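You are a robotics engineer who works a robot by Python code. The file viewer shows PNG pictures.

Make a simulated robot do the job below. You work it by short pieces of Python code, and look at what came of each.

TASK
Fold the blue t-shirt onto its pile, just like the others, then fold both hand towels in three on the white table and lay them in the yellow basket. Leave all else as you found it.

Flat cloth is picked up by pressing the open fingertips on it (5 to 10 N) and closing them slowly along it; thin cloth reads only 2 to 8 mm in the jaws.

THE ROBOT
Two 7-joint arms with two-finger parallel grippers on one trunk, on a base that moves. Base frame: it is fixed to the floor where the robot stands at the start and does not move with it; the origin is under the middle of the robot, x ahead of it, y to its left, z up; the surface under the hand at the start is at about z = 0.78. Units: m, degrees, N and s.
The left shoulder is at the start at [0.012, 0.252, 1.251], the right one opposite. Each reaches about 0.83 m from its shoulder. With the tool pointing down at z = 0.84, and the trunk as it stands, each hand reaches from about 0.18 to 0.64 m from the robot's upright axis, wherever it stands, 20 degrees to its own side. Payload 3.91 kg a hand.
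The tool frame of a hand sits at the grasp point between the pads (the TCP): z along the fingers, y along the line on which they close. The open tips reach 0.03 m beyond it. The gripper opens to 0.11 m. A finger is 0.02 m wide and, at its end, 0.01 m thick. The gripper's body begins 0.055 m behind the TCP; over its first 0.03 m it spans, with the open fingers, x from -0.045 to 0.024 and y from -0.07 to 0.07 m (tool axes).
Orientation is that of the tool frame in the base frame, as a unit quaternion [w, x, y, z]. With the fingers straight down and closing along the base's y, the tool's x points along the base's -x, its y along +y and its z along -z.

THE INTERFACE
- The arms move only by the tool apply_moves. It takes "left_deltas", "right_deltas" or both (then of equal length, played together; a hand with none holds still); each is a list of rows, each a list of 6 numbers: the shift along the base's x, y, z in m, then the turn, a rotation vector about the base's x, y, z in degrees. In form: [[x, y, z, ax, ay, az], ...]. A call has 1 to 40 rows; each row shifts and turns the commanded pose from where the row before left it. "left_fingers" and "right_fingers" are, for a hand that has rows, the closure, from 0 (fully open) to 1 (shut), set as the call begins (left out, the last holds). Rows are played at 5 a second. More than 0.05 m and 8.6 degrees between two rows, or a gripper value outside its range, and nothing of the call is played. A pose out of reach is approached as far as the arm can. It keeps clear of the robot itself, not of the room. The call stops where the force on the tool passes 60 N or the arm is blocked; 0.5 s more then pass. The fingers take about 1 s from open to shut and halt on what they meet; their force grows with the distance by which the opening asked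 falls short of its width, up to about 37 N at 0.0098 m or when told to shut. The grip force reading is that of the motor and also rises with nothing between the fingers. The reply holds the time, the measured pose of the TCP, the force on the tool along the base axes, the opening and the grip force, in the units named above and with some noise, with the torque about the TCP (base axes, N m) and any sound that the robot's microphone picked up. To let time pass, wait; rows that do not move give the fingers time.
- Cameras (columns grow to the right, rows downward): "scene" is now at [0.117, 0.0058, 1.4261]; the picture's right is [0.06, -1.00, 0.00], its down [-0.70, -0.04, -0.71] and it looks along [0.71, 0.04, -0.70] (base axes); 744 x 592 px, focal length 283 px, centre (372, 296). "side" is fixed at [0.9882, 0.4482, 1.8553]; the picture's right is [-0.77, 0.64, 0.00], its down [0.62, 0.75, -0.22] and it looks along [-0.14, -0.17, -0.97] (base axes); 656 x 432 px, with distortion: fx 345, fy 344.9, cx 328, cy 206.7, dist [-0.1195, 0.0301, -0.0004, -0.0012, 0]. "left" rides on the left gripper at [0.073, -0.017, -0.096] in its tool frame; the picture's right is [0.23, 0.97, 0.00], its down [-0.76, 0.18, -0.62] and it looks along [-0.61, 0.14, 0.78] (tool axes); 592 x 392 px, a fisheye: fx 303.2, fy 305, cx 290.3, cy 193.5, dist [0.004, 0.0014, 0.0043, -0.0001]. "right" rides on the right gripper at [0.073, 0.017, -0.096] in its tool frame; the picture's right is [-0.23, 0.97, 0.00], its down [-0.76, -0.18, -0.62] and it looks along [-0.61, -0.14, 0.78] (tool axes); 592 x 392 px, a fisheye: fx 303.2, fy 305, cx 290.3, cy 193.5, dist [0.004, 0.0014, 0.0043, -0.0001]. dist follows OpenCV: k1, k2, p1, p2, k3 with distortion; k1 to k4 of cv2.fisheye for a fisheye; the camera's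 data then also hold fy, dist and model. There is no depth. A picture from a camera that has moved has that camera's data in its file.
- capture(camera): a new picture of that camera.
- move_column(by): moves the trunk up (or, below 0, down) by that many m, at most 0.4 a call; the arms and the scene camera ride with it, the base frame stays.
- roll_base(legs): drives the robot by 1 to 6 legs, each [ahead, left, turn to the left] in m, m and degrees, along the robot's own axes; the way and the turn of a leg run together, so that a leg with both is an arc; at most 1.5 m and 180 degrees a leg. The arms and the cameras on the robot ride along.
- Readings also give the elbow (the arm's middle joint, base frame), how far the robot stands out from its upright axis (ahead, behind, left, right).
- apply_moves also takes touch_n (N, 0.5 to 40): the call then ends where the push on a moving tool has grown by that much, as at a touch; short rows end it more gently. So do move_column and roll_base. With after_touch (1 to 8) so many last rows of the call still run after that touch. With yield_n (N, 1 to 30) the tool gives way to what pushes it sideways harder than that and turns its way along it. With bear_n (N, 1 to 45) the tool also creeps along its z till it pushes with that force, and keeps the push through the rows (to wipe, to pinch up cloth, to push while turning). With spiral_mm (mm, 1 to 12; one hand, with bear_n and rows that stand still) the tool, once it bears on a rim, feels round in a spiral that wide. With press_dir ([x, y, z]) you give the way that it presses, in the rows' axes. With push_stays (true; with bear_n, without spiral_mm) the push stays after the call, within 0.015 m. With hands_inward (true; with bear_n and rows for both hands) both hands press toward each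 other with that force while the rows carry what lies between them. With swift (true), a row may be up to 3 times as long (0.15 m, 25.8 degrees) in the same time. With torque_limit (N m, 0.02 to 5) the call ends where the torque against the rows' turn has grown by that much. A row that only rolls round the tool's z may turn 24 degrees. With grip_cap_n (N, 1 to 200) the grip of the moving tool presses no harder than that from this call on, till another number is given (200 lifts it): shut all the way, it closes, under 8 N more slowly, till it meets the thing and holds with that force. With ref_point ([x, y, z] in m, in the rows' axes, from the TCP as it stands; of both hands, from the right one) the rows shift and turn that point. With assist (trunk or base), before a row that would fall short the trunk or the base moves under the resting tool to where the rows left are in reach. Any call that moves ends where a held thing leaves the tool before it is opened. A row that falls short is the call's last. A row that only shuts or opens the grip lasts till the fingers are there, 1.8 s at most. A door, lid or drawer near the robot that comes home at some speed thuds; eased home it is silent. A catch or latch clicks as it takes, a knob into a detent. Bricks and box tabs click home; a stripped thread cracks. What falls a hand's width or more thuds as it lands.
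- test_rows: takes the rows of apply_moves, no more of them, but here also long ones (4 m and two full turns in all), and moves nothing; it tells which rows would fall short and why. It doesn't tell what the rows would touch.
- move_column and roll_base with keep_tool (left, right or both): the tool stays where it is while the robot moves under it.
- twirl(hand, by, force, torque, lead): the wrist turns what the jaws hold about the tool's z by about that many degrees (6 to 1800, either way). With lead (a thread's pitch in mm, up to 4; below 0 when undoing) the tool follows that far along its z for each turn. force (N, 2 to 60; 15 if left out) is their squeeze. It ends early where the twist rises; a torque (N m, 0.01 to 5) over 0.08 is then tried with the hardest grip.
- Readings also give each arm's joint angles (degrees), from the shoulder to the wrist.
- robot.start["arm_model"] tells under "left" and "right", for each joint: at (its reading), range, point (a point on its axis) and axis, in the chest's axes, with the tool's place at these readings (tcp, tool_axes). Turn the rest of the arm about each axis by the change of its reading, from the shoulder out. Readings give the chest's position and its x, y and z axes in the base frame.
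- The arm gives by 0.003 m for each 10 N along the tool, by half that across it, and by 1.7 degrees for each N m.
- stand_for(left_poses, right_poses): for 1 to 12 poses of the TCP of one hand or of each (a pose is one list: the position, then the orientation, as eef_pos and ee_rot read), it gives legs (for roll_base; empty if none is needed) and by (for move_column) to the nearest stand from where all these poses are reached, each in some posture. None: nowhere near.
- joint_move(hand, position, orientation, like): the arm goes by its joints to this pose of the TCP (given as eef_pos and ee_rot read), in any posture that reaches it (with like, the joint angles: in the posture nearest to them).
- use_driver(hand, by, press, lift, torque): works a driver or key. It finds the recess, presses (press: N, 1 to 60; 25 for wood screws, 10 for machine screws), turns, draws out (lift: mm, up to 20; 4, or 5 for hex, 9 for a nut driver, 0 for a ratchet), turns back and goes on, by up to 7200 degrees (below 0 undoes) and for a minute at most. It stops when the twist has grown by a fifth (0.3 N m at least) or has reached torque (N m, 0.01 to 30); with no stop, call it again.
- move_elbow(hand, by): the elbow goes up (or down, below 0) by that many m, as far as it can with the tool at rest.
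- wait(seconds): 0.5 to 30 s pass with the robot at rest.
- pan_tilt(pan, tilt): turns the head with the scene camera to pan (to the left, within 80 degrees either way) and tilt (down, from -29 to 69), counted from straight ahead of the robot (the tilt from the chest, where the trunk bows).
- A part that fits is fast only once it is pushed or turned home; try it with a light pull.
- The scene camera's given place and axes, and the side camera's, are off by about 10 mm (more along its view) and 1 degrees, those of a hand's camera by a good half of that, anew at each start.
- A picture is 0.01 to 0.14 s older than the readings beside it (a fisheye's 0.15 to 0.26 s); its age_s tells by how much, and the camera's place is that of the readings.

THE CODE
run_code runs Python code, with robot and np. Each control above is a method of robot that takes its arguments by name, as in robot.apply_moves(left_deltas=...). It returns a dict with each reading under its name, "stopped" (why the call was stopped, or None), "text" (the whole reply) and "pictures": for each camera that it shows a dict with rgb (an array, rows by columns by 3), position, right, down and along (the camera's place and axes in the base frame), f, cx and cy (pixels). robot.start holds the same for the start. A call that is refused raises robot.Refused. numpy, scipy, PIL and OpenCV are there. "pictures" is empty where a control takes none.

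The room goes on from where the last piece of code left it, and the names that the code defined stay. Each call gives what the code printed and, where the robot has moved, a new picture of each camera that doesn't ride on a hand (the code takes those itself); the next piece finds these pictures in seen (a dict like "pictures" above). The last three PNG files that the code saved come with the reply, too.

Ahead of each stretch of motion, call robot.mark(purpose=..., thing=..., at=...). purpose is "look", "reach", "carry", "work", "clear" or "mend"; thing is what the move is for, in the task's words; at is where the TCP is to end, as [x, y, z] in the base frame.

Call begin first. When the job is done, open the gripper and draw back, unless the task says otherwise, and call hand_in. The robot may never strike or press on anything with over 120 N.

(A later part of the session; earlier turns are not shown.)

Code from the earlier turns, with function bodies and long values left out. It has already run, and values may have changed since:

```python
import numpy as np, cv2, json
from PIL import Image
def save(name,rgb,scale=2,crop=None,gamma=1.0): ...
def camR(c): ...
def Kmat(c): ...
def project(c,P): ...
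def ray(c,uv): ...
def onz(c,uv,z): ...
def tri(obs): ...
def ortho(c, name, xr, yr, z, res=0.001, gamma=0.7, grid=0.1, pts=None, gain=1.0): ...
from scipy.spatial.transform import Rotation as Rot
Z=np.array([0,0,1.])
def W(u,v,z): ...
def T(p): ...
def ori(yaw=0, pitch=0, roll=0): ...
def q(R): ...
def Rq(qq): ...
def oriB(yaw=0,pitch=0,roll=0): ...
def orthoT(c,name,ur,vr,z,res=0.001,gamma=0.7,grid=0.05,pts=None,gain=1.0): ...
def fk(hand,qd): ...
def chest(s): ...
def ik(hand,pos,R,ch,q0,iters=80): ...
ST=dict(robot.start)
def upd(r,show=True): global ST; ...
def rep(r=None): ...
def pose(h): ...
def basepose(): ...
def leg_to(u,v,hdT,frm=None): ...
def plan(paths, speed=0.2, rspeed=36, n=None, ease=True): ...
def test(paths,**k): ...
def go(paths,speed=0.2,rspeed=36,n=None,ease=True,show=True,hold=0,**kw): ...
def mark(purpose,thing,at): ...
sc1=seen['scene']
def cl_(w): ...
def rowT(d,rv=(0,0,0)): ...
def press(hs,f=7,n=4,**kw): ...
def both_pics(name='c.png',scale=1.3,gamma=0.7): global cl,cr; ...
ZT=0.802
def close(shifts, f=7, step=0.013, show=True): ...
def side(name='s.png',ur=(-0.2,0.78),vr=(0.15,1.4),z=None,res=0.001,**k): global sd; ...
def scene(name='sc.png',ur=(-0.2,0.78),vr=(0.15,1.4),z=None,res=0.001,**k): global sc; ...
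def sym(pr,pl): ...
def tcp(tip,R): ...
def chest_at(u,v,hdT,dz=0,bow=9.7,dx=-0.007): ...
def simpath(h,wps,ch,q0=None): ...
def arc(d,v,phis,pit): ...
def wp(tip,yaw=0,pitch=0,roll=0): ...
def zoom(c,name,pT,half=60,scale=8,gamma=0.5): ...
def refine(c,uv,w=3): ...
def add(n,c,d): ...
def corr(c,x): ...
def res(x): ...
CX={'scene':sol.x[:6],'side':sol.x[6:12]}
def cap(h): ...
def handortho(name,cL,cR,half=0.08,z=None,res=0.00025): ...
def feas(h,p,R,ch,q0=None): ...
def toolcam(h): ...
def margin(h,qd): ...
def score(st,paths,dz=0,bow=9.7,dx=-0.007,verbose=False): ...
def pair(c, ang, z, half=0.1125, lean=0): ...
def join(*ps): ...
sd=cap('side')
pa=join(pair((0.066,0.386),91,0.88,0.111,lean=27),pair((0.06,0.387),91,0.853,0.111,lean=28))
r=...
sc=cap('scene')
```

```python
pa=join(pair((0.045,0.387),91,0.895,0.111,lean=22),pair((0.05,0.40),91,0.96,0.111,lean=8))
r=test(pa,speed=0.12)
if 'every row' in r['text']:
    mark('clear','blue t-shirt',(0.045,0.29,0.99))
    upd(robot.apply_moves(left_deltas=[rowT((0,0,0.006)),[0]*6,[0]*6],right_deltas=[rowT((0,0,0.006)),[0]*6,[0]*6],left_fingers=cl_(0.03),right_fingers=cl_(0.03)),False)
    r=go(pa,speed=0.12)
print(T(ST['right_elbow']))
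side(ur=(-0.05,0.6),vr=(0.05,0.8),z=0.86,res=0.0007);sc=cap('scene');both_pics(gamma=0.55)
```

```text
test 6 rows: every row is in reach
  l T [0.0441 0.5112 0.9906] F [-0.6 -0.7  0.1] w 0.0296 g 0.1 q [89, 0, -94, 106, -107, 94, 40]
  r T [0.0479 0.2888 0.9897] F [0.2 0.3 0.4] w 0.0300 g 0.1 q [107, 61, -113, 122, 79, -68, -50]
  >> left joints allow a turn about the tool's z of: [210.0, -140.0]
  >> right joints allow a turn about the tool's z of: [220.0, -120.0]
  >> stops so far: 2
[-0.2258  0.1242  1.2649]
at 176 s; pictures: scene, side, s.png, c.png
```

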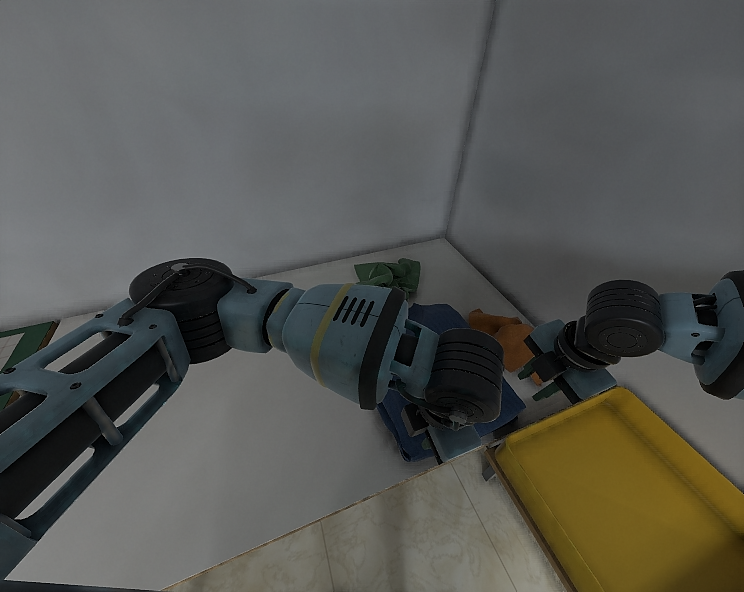

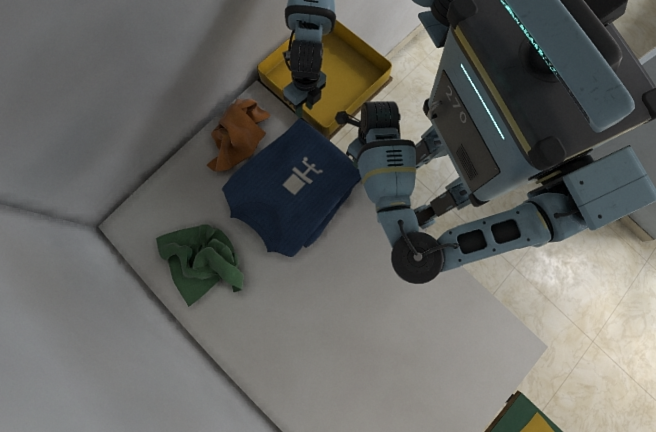

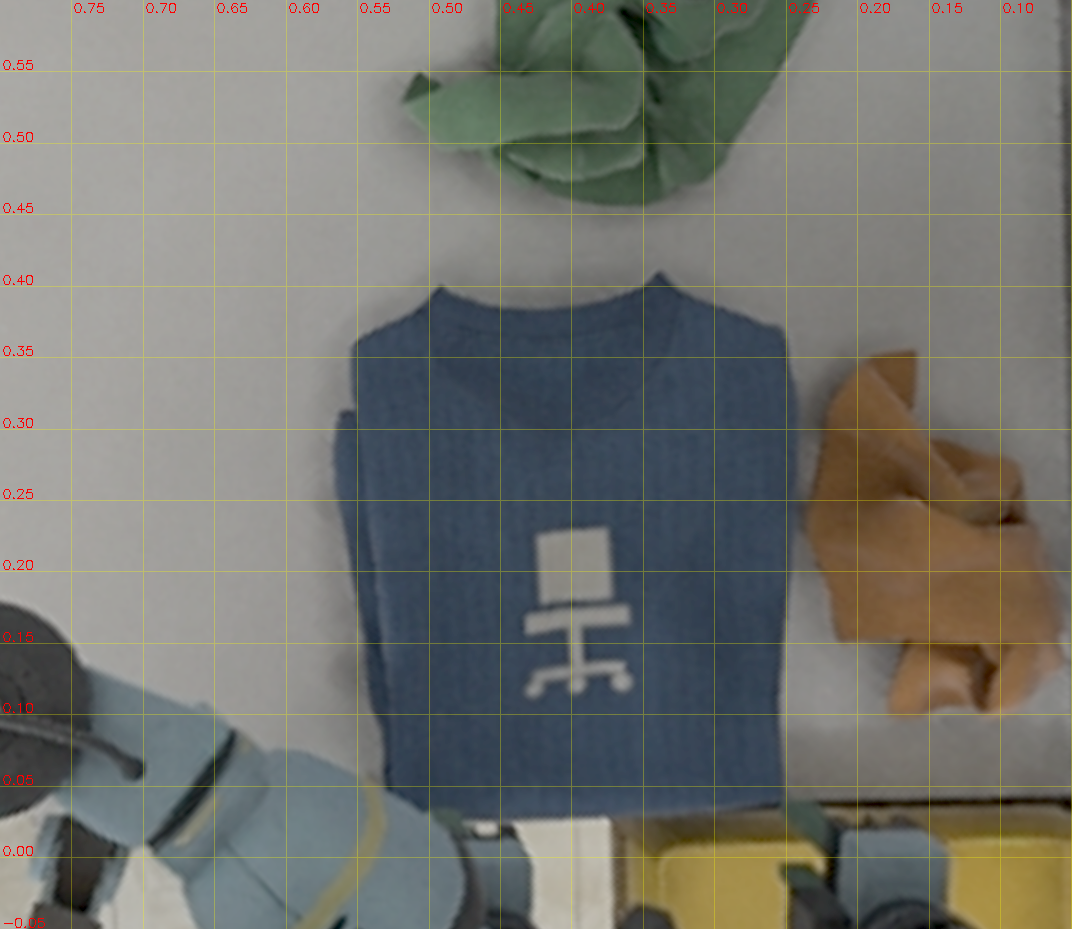

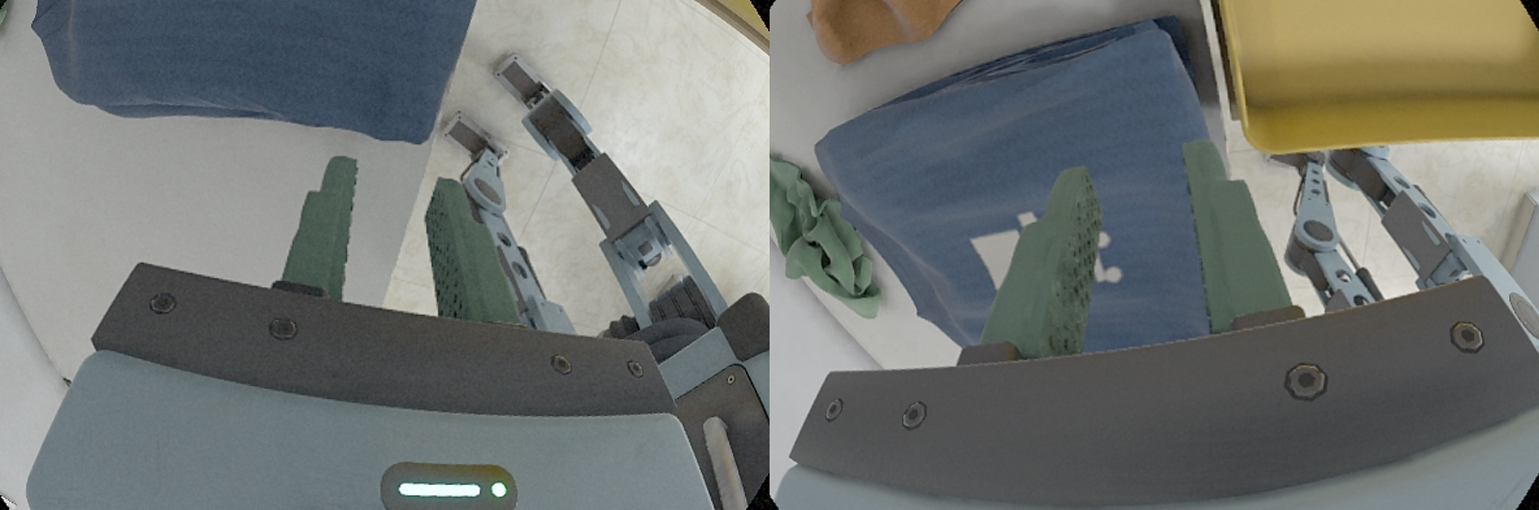

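```python
s1=corr(sc1,CX['scene'])
a=zoom(sd,None,(0.22,0.12,0.82),50,8,gamma=0.8);b=zoom(s1,None,(0.22,0.12,0.82),80,5,gamma=0.7)
Image.fromarray(np.hstack([a,b])).save('a.png')
a=zoom(sd,None,(0.57,0.36,0.82),50,8,gamma=0.8);b=zoom(s1,None,(0.57,0.36,0.82),50,8,gamma=0.7)
Image.fromarray(np.hstack([a,b])).save('b.png')
```

```text
at 176 s; pictures: a.png, b.png
```

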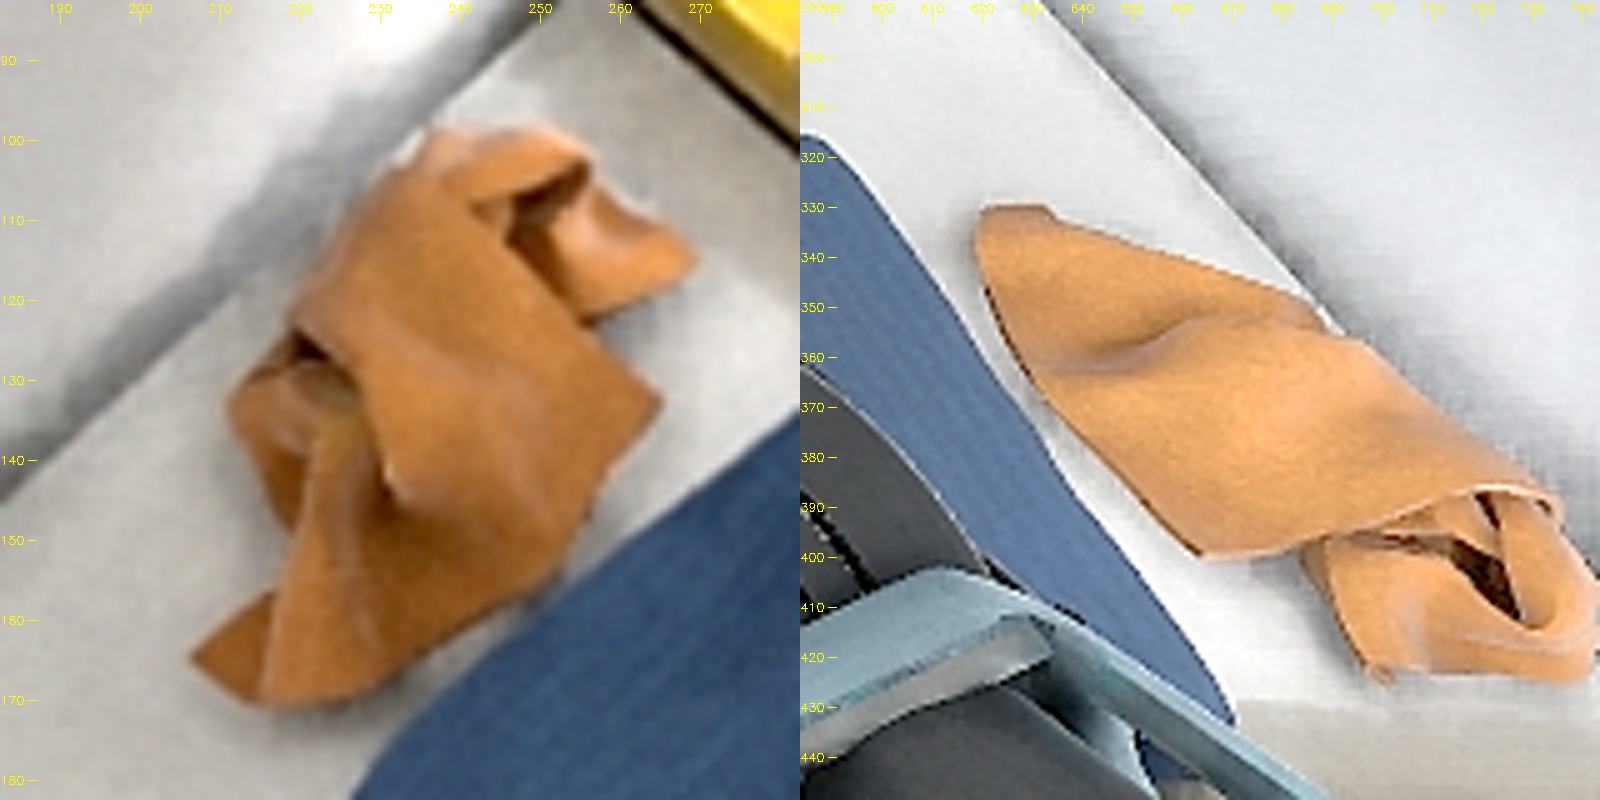

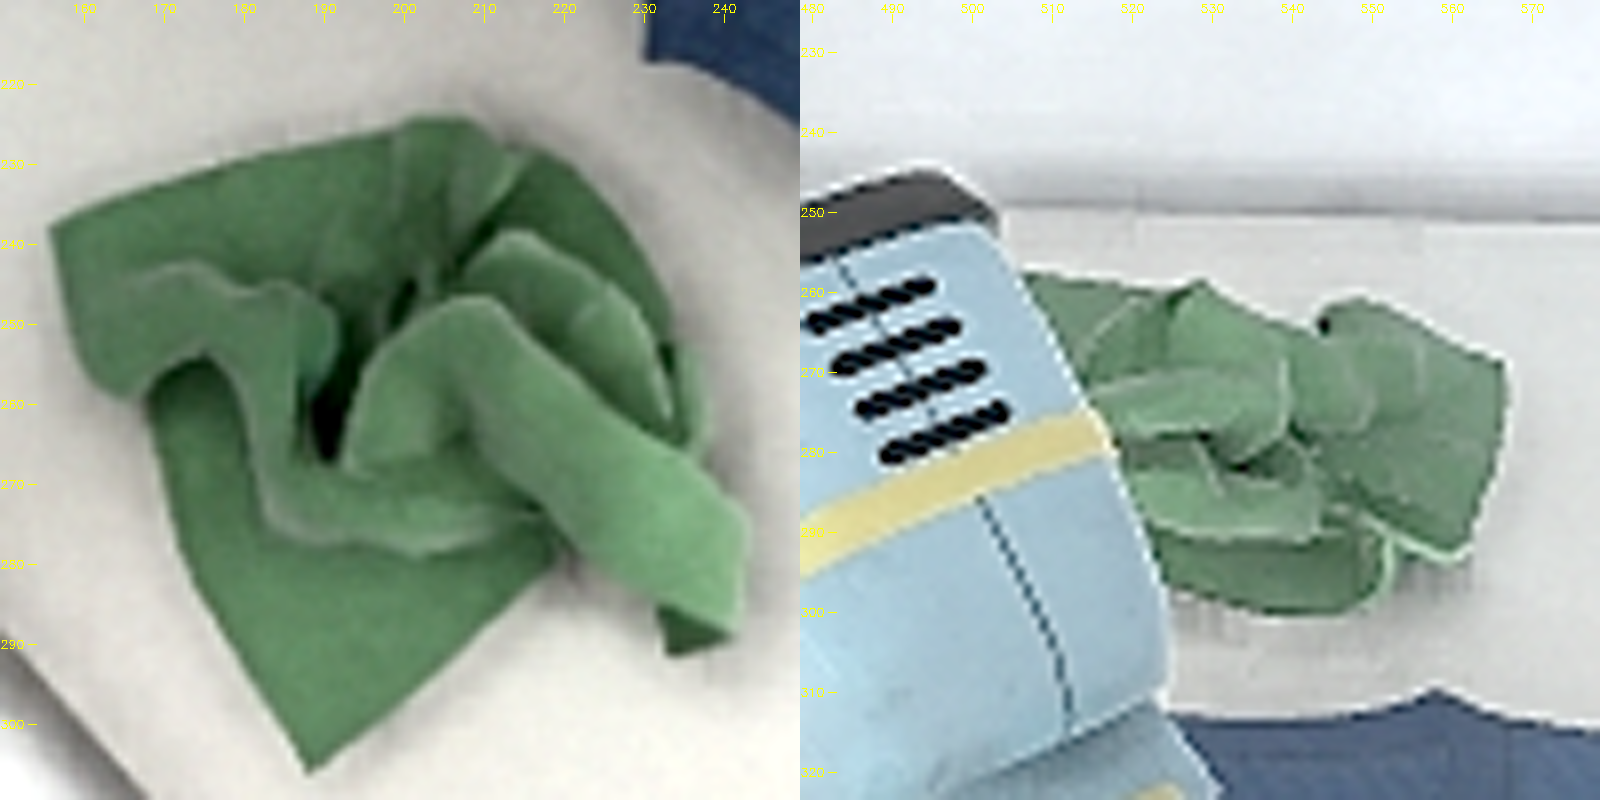

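```python
print('A',T(onz(sd,[(188,306.3)],ZT)),'B',T(onz(sd,[(155.5,238)],ZT)))
for nm,o in (('A',[(sd,(188,306.3)),(sc,(354.5,264))]),('B',[(sd,(155.5,238)),(s1,(566.5,269))]),('P',[(sd,(265.5,132.5)),(s1,(663.5,399.5))]),('R',[(sd,(269.5,115)),(s1,(700,424))])):
    p,e=tri(o); print(nm,T(p),np.round(e,3))
def oriD(head,lean,flip=False):
    # fingers lean toward the table direction 'head' (deg); jaws close across that direction
    return Rot.from_rotvec(Z*np.radians(head))*ori(180 if flip else 0,lean)
def wpD(tip,head,lean,flip=False):
    R=oriD(head,lean,flip); return (tcp(tip,R),R)
QL=[90,30,-90,70,-100,75,0]
for dz,bow,dx in ((-0.06,21.5,0.03),(-0.15,32,0.065)):
  for st in ((-0.11,0.61,-18),(-0.11,0.60,-10),(-0.12,0.60,-25)):
    print(dz,st,[(le,score(st,{'left':[wpD((0.675,0.417,0.808),-35,le,True)]},dz,bow,dx)[0],score(st,{'right':[wpD((0.625,0.225,0.808),-8,le)]},dz,bow,dx)[0]) for le in (25,33,40)])
```

```text
A [[0.6935 0.4326 0.802 ]] B [[0.6333 0.1973 0.802 ]]
A [0.6925 0.4344 0.8052] [0.001 0.001]
B [0.6335 0.2004 0.8042] [0.002 0.002]
P [0.1427 0.1902 0.8062] [0.003 0.003]
R [0.0894 0.1513 0.8071] [0.002 0.002]
-0.06 (-0.11, 0.61, -18) [(25, np.float64(-9.1), np.float64(-9.2)), (33, np.float64(-6.1), np.float64(-6.5)), (40, np.float64(-5.5), np.float64(-4.5))]
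-0.06 (-0.11, 0.6, -10) [(25, np.float64(-12.9), np.float64(-4.2)), (33, np.float64(-9.8), np.float64(-1.3)), (40, np.float64(-7.4), np.float64(13.8))]
-0.06 (-0.12, 0.6, -25) [(25, np.float64(-5.6), np.float64(-14.3)), (33, np.float64(-2.9), np.float64(-11.9)), (40, np.float64(-0.7), np.float64(-10.1))]
-0.15 (-0.11, 0.61, -18) [(25, np.float64(-2.5), np.float64(-2.3)), (33, np.float64(10.0), np.float64(15.8)), (40, np.float64(26.8), np.float64(29.9))]
-0.15 (-0.11, 0.6, -10) [(25, np.float64(-6.1), np.float64(26.3)), (33, np.float64(-3.9), np.float64(39.8)), (40, np.float64(-1.2), np.float64(47.8))]
-0.15 (-0.12, 0.6, -25) [(25, np.float64(15.1), np.float64(-7.7)), (33, np.float64(32.9), np.float64(-4.3)), (40, np.float64(42.0), np.float64(-1.7))]
at 176 s; pictures: none, as the robot has not moved
```

```python
pa={'left':[((0.40,0.60,1.12),oriD(-37,38,True))],'right':[((0.40,0.34,1.12),oriD(-11,38))]}
r=test(pa,speed=0.22,rspeed=40)
if 'every row' in r['text']:
    mark('reach','green hand towel',(0.66,0.43,0.835))
    go(pa,speed=0.22,rspeed=40,left_fingers=cl_(0.042),right_fingers=cl_(0.042))
    print(T(ST['right_elbow']))
    r=upd(robot.roll_base(legs=[leg_to(-0.115,0.615,-18)])); print(basepose(),T(ST['right_elbow']))
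sc=cap('scene'); save('a.png',sc['rgb'],2,gamma=0.55)
```

```text
test 15 rows: every row is in reach
  l T [0.4005 0.5998 1.1191] F [-1.1 -0.4 -0.1] w 0.0418 g 0.1 q [93, 35, -78, 94, -121, 71, 45]
  r T [0.3996 0.341  1.1204] F [0.1 0.1 0.2] w 0.0422 g 0.0 q [105, 15, -97, 59, 74, -57, 40]
  >> left joints allow a turn about the tool's z of: [230.0, -160.0]
  >> right joints allow a turn about the tool's z of: [140.0, -210.0]
  >> stops so far: 2
[-0.0112  0.2767  1.2789]
  l T [0.5032 0.57   1.1195] F [-0.8 -0.6  0.1] w 0.0418 g 0.0 q [93, 35, -78, 94, -121, 71, 46]
  r T [0.5203 0.3118 1.1209] F [-0.3  0.1  0.3] w 0.0422 g 0.1 q [105, 15, -97, 59, 74, -57, 40]
  >> stops so far: 2
(np.float64(-0.1137498997058141), np.float64(0.615887262668191), np.float64(-18.1)) [0.1155 0.2198 1.279 ]
at 181 s; pictures: scene, side, a.png
```

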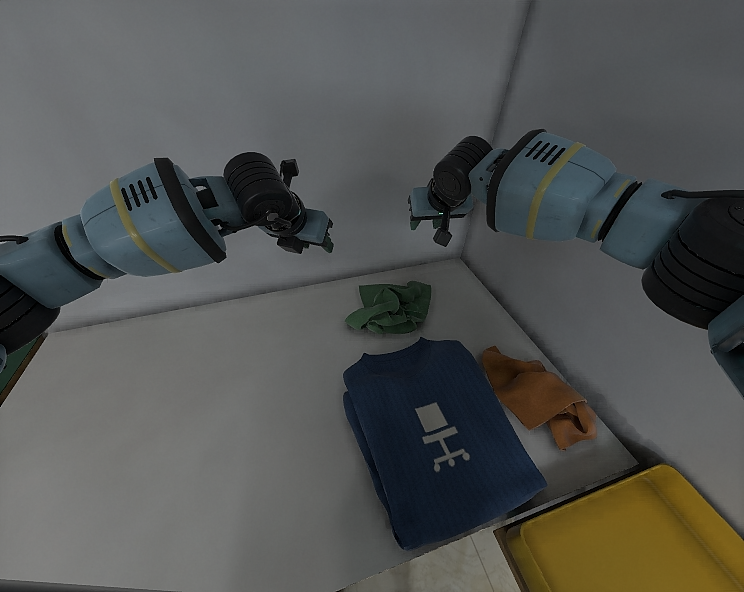

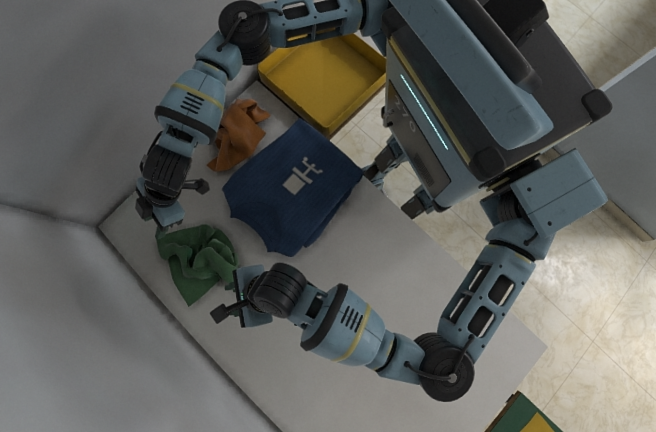

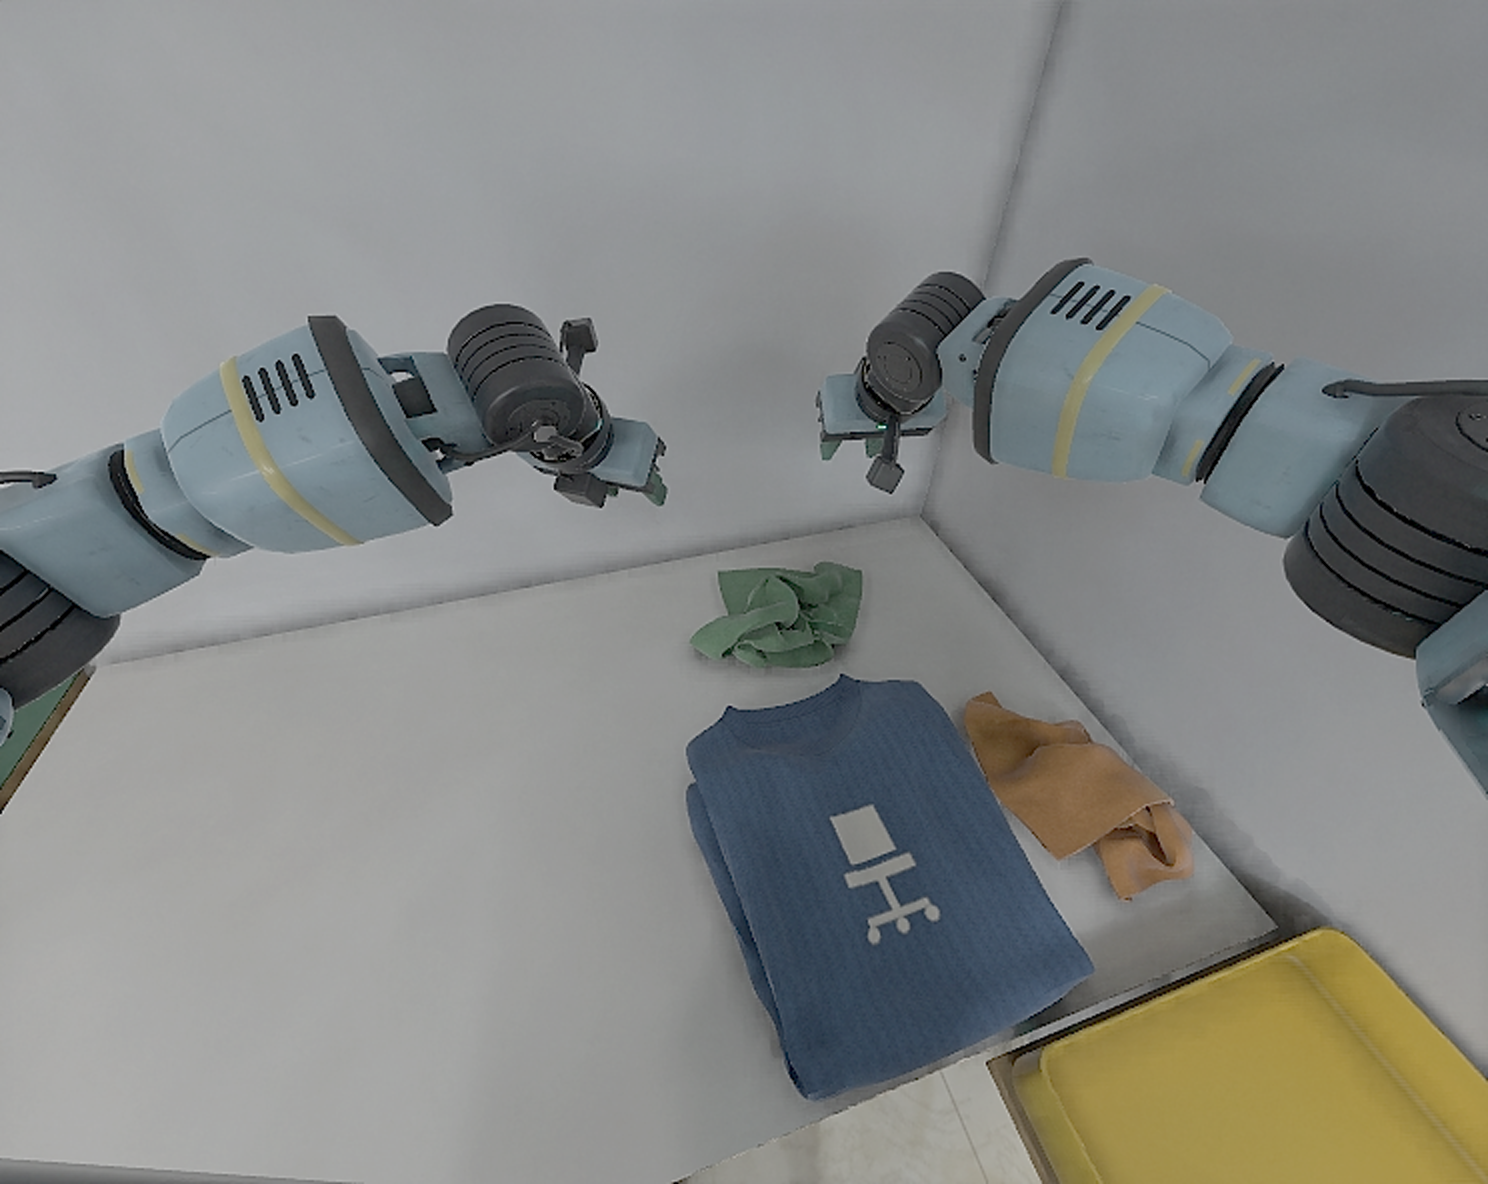

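```python
sd=cap('side')
for nm,o in (('print TL',[(sc,refine(sc,(415,407))),(sd,refine(sd,(295,194.5)))]),('neck L',[(sc,(363.5,353)),(sd,(268,252))]),('neck R',[(sc,(420.5,337.5)),(sd,(230,217))])):
    p,e=tri(o); print(nm,T(p),np.round(e,3))
r=upd(robot.move_column(by=-0.15)); print(T(ST['chest position']),np.degrees(np.arcsin(-ST['chest axes'][0][2])),T(ST['right_elbow']),T(ST['left_elbow']),ST['stands out'])
pa={'left':[wpD((0.672,0.418,0.87),-37,38,True),wpD((0.672,0.418,0.808),-37,38,True)],'right':[wpD((0.625,0.225,0.87),-11,38),wpD((0.625,0.225,0.808),-11,38)]}
r=test(pa)
```

```text
print TL [0.2261 0.4296 0.8675] [0.003 0.003]
neck L [0.4006 0.4934 0.8419] [0.002 0.002]
neck R [0.4123 0.3339 0.8369] [0.004 0.004]
  l T [0.5036 0.5705 0.971 ] F [-0.9 -0.6  0.3] w 0.0418 g 0.1 q [98, 34, -55, 109, -131, 89, 44]
  r T [0.5208 0.3121 0.9718] F [0.2 0.1 0.1] w 0.0422 g 0.0 q [102, 17, -54, 80, 41, -85, 37]
  >> stops so far: 2
[-0.0594  0.6003  1.1002] 30.46420704564213 [0.1554 0.1893 1.0018] [0.3473 0.9096 0.9941] [0.73, 0.3, 0.5, 0.4]
test 10 rows: every row is in reach
at 184 s; pictures: scene, side
```

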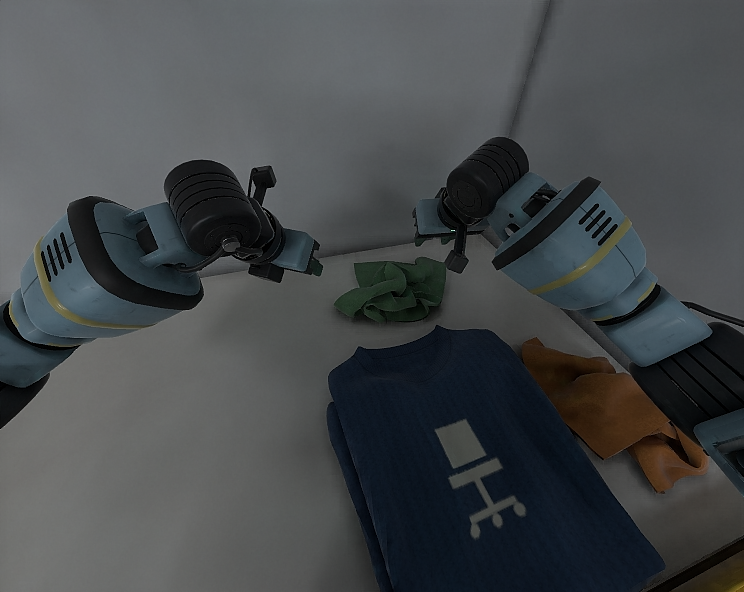

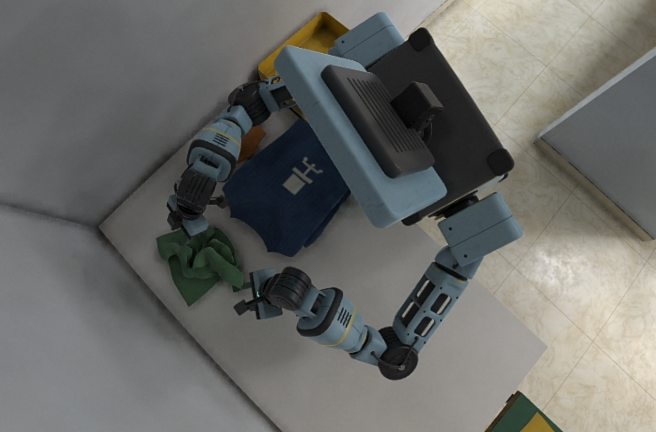

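```python
pa={'left':[wpD((0.66,0.428,0.885),-37,36,True),wpD((0.672,0.418,0.845),-37,36,True)],'right':[wpD((0.615,0.235,0.885),-11,36),wpD((0.625,0.225,0.845),-11,36)]}
r=test(pa,speed=0.15)
if 'every row' in r['text']:
    go(pa,speed=0.15,hold=1); print(T(ST['right_elbow']),T(ST['left_elbow']))
    both_pics(gamma=0.6); handortho('a.png',(0.672,0.418),(0.625,0.225),z=0.806,half=0.1,res=0.0003)
```

```text
test 10 rows: every row is in reach
  l T [0.6581 0.4286 0.8675] F [-0.2 -0.4  0.3] w 0.0418 g 0.0 q [107, -3, -60, 28, -129, 56, 10]
  r T [0.6078 0.2277 0.8678] F [-0.1  0.1  0.4] w 0.0422 g 0.0 q [105, 4, -52, 32, 41, -60, 17]
  >> left joints allow a turn about the tool's z of: [180.0, -170.0]
  >> right joints allow a turn about the tool's z of: [160.0, -190.0]
  >> stops so far: 2
[0.1899 0.2561 1.0179] [0.333 0.694 1.027]
at 186 s; pictures: scene, side, c.png, a.png
```

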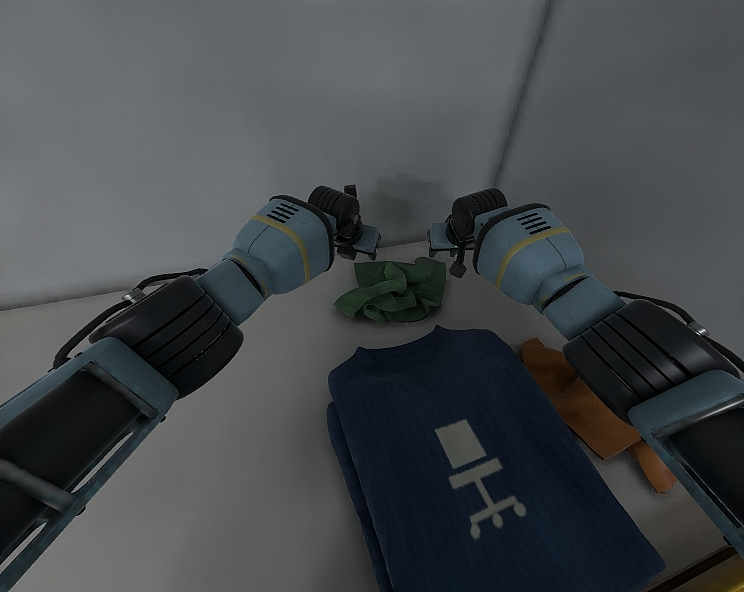

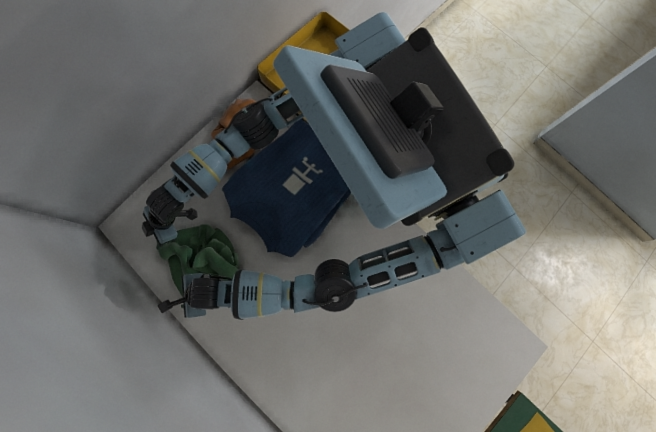

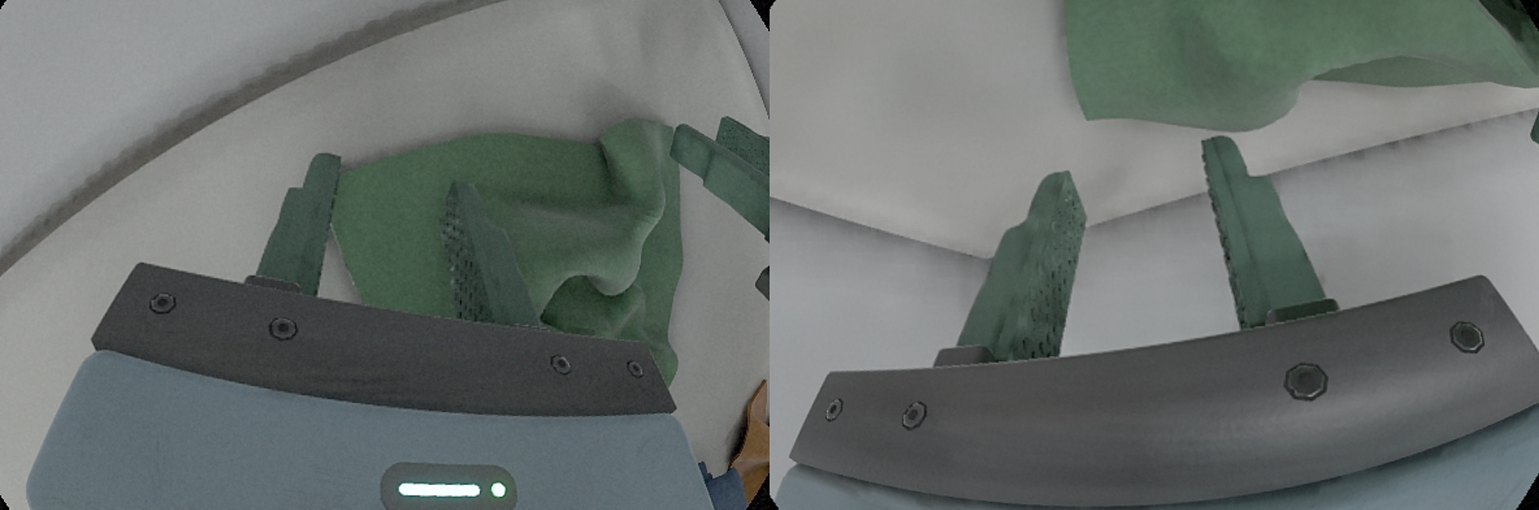

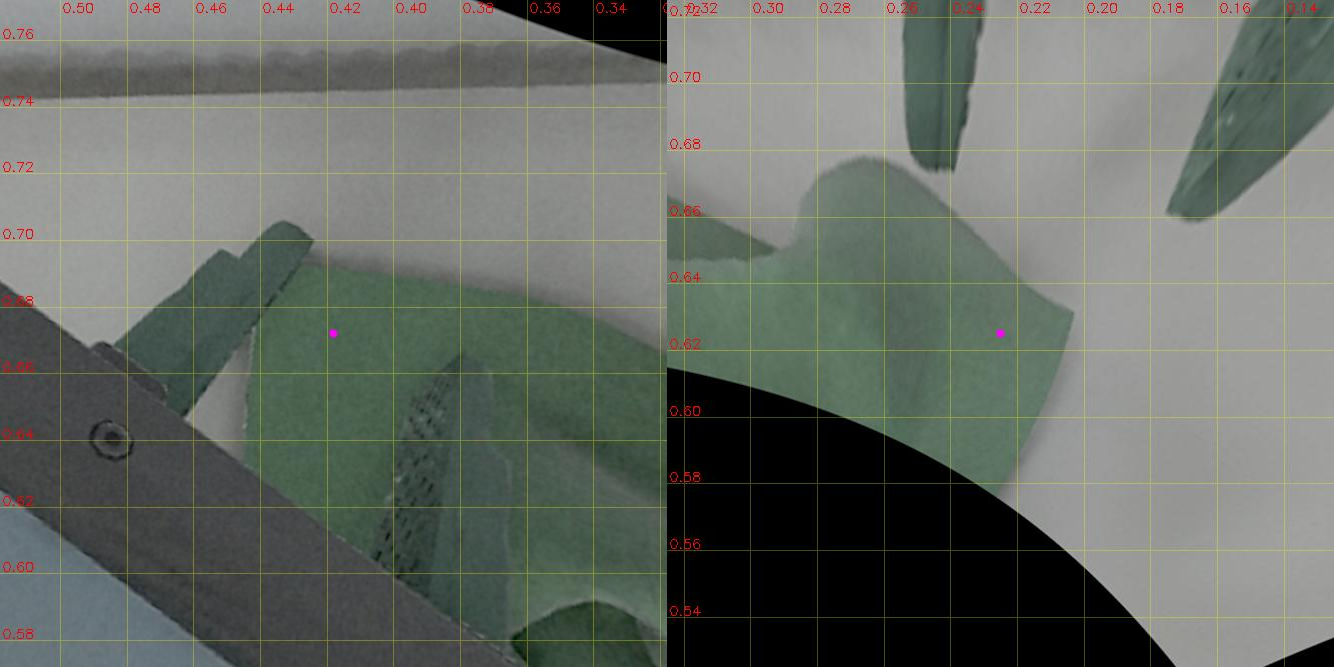

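```python
pa={'left':[wpD((0.675,0.410,0.818),-37,36,True)],'right':[wpD((0.634,0.232,0.818),-11,36)]}
r=test(pa,speed=0.08)
if 'every row' in r['text']:
    go(pa,speed=0.08,show=False)
    press(['left','right'],n=4)
    both_pics('a.png',gamma=0.6)
    close({'left':(-0.004,-0.006,0),'right':(0,0.002,0)},step=0.014)
    both_pics(gamma=0.6)
```

```text
test 3 rows: left hand would fall short: row 3 (row 3: the arm is stretched; short by 0.008 m and 0.0 degrees; the last pose is in reach with the trunk moved by -0.05 m; with assist the robot looks for a place from which the rows are in reach)
at 186 s; pictures: scene, side
```

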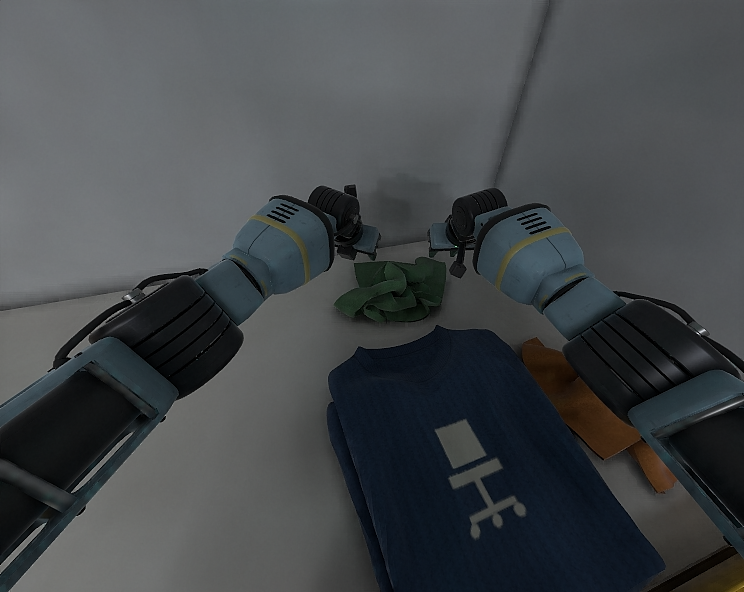

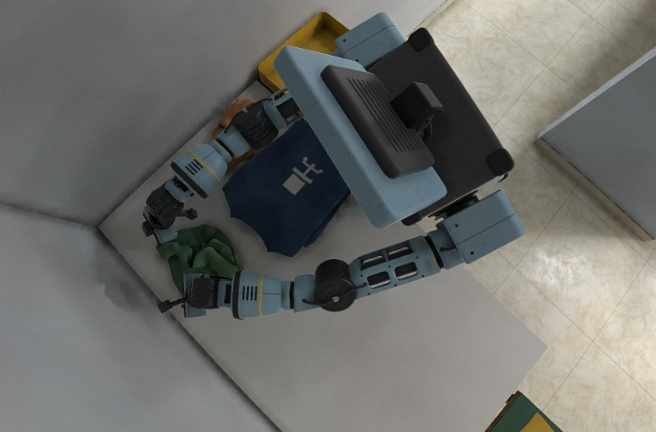

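```python
r=test({'left':[wpD((0.673,0.411,0.808),-37,43,True)],'right':[wpD((0.634,0.232,0.808),-11,39)]},speed=0.08)
if 'every row' in r['text']:
    go({'left':[wpD((0.673,0.411,0.819),-37,43,True)],'right':[wpD((0.634,0.232,0.819),-11,39)]},speed=0.08,show=False)
    press(['left','right'],n=4)
    both_pics('a.png',gamma=0.6)
    close({'left':(-0.004,-0.006,0),'right':(0,0.002,0)},step=0.014)
    both_pics(gamma=0.6)
```

```text
test 4 rows: every row is in reach
  l T [0.6574 0.4229 0.8332] F [-0.7  0.8  6.2] w 0.0418 g 0.0 q [101, 0, -62, 35, -134, 47, 15]
  r T [0.6158 0.2363 0.835 ] F [-0.6 -0.9  5.4] w 0.0422 g 0.1 q [103, 1, -52, 26, 39, -51, 16]
  >> left joints allow a turn about the tool's z of: [190.0, -170.0]
  >> right joints allow a turn about the tool's z of: [160.0, -190.0]
  >> stops so far: 2
1 189.8 [(0.0289, 6.2, 0.8334), (0.0296, 5.7, 0.8347)] None
2 190.7 [(0.0213, 6.3, 0.8332), (0.0194, 8.4, 0.8349)] None
3 191.3 [(0.0087, 6.2, 0.8334), (0.0106, 6.0, 0.8351)] None
4 192.2 [(0.0034, 6.9, 0.8337), (0.0038, 7.4, 0.8352)] None
  l T [0.6535 0.4173 0.8337] F [0.2 1.5 6.9] w 0.0034 g 23.1 q [101, 0, -62, 35, -135, 47, 16]
  r T [0.6157 0.2392 0.8352] F [-0.7  0.6  7.4] w 0.0038 g 37.0 q [103, 1, -52, 26, 39, -51, 16]
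  >> left joints allow a turn about the tool's z of: [190.0, -170.0]
  >> right joints allow a turn about the tool's z of: [160.0, -190.0]
  >> stops so far: 2
at 192 s; pictures: scene, side, a.png, c.png
```

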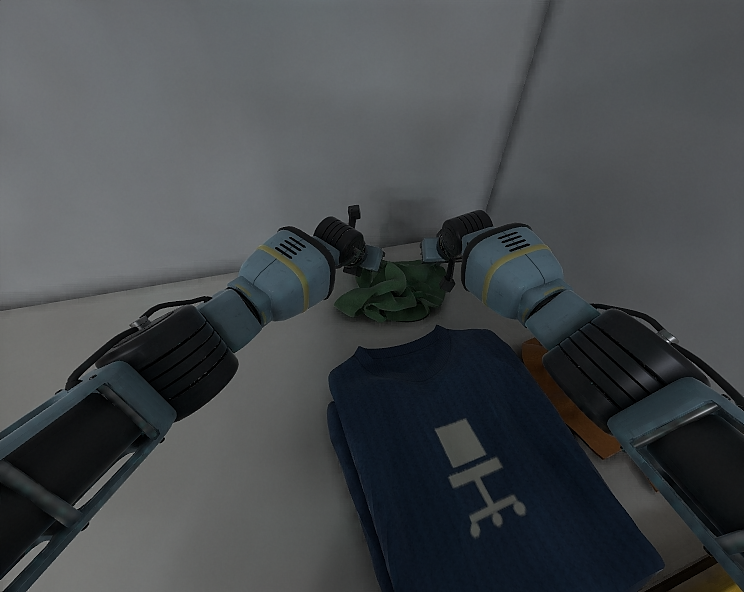

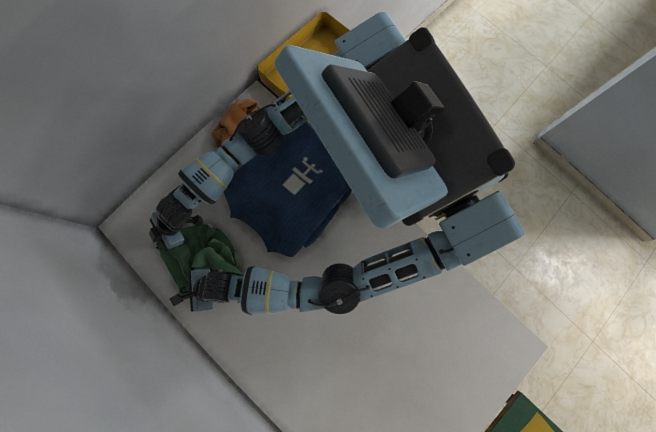

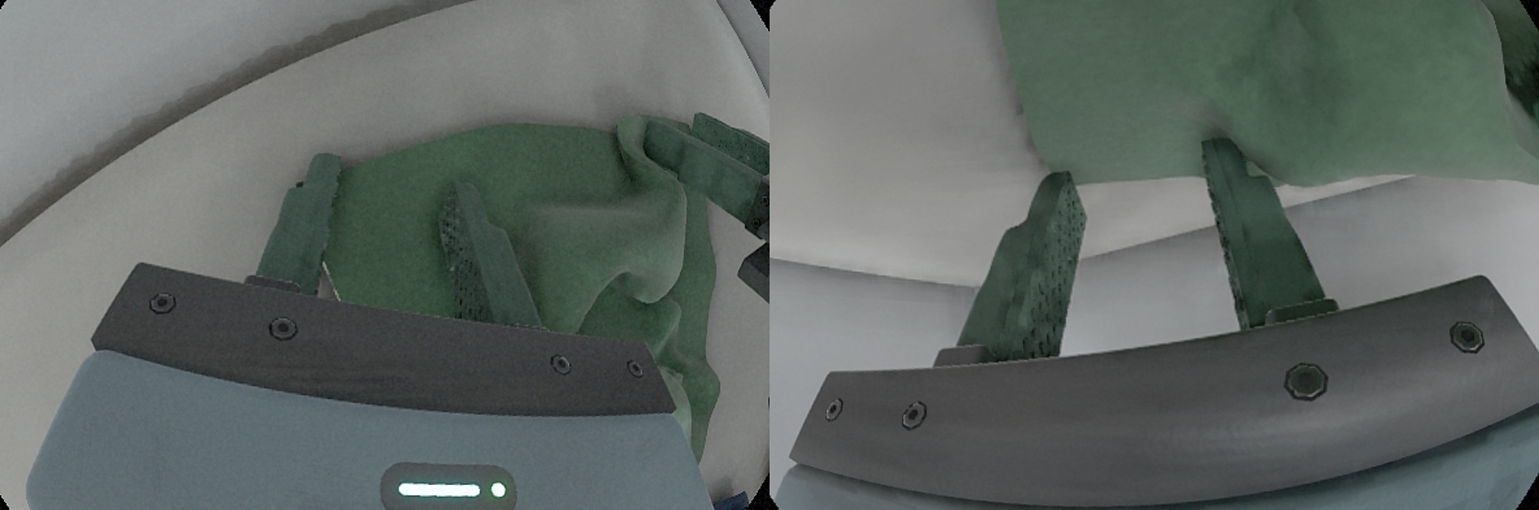

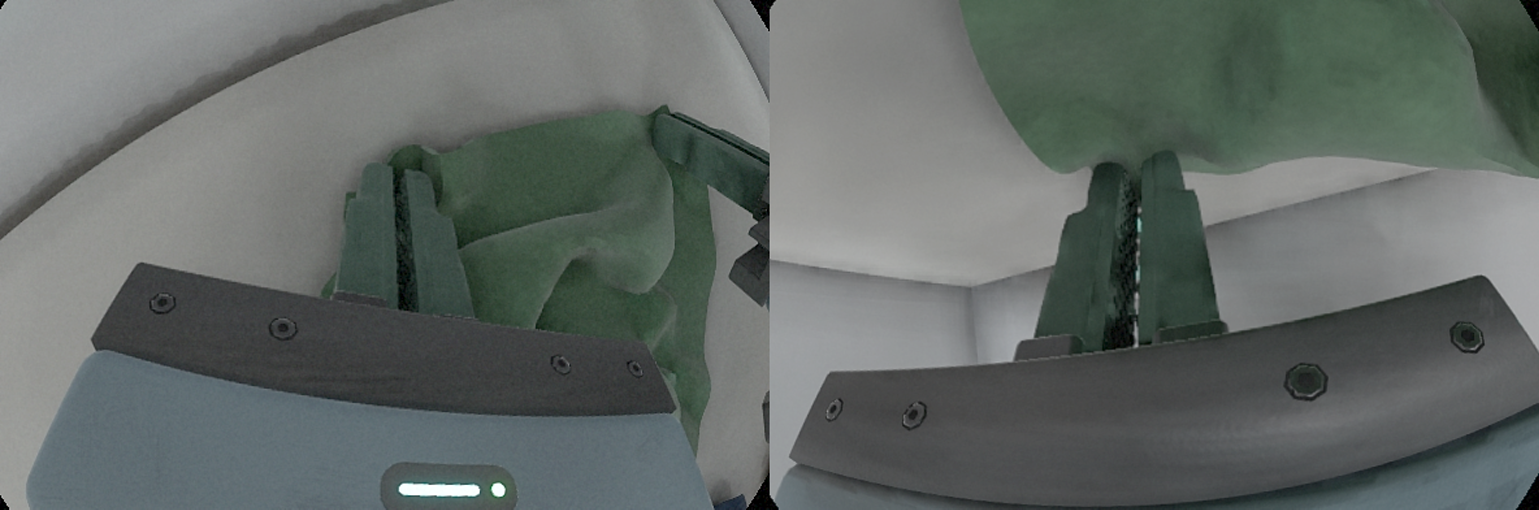

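```python
pa={'left':[wpD((0.655,0.42,0.90),-37,43,True),wpD((0.575,0.455,1.03),-40,43,True)],'right':[wpD((0.62,0.232,0.90),-11,40),wpD((0.545,0.24,1.03),-8,45)]}
r=test(pa,speed=0.16)
if 'every row' in r['text']:
    mark('carry','green hand towel',(0.45,0.78,1.36))
    r=go(pa,speed=0.16)
    r=upd(robot.move_column(by=0.15)); print(T(ST['right_elbow']),ST['trunk travel left (down, up)'])
sc=cap('scene');sd=cap('side');both_pics(gamma=0.6)
save('a.png',sc['rgb'],3,crop=(200,80,600,400),gamma=0.55)
```

```text
test 9 rows: every row is in reach
  l T [0.5553 0.462  1.0477] F [ -0.7 -16.6   0. ] w 0.0042 g 24.9 q [110, 18, -57, 83, -128, 81, 32]
  r T [0.5238 0.251  1.048 ] F [-0.5 16.2  0. ] w 0.0042 g 36.8 q [105, 21, -47, 80, 43, -84, 30]
  >> left joints allow a turn about the tool's z of: [210.0, -160.0]
  >> right joints allow a turn about the tool's z of: [180.0, -220.0]
  >> stops so far: 2
  l T [0.5574 0.4603 1.1946] F [  0.2 -16.1  -0.5] w 0.0042 g 25.4 q [95, 13, -64, 63, -122, 70, 24]
  r T [0.5255 0.2497 1.1944] F [ 0.1 15.7 -0.1] w 0.0042 g 36.4 q [84, 9, -34, 59, 31, -79, 15]
  >> stops so far: 2
[0.1205 0.2394 1.186 ] [-0.505, 0.01]
at 199 s; pictures: scene, side, c.png, a.png
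```

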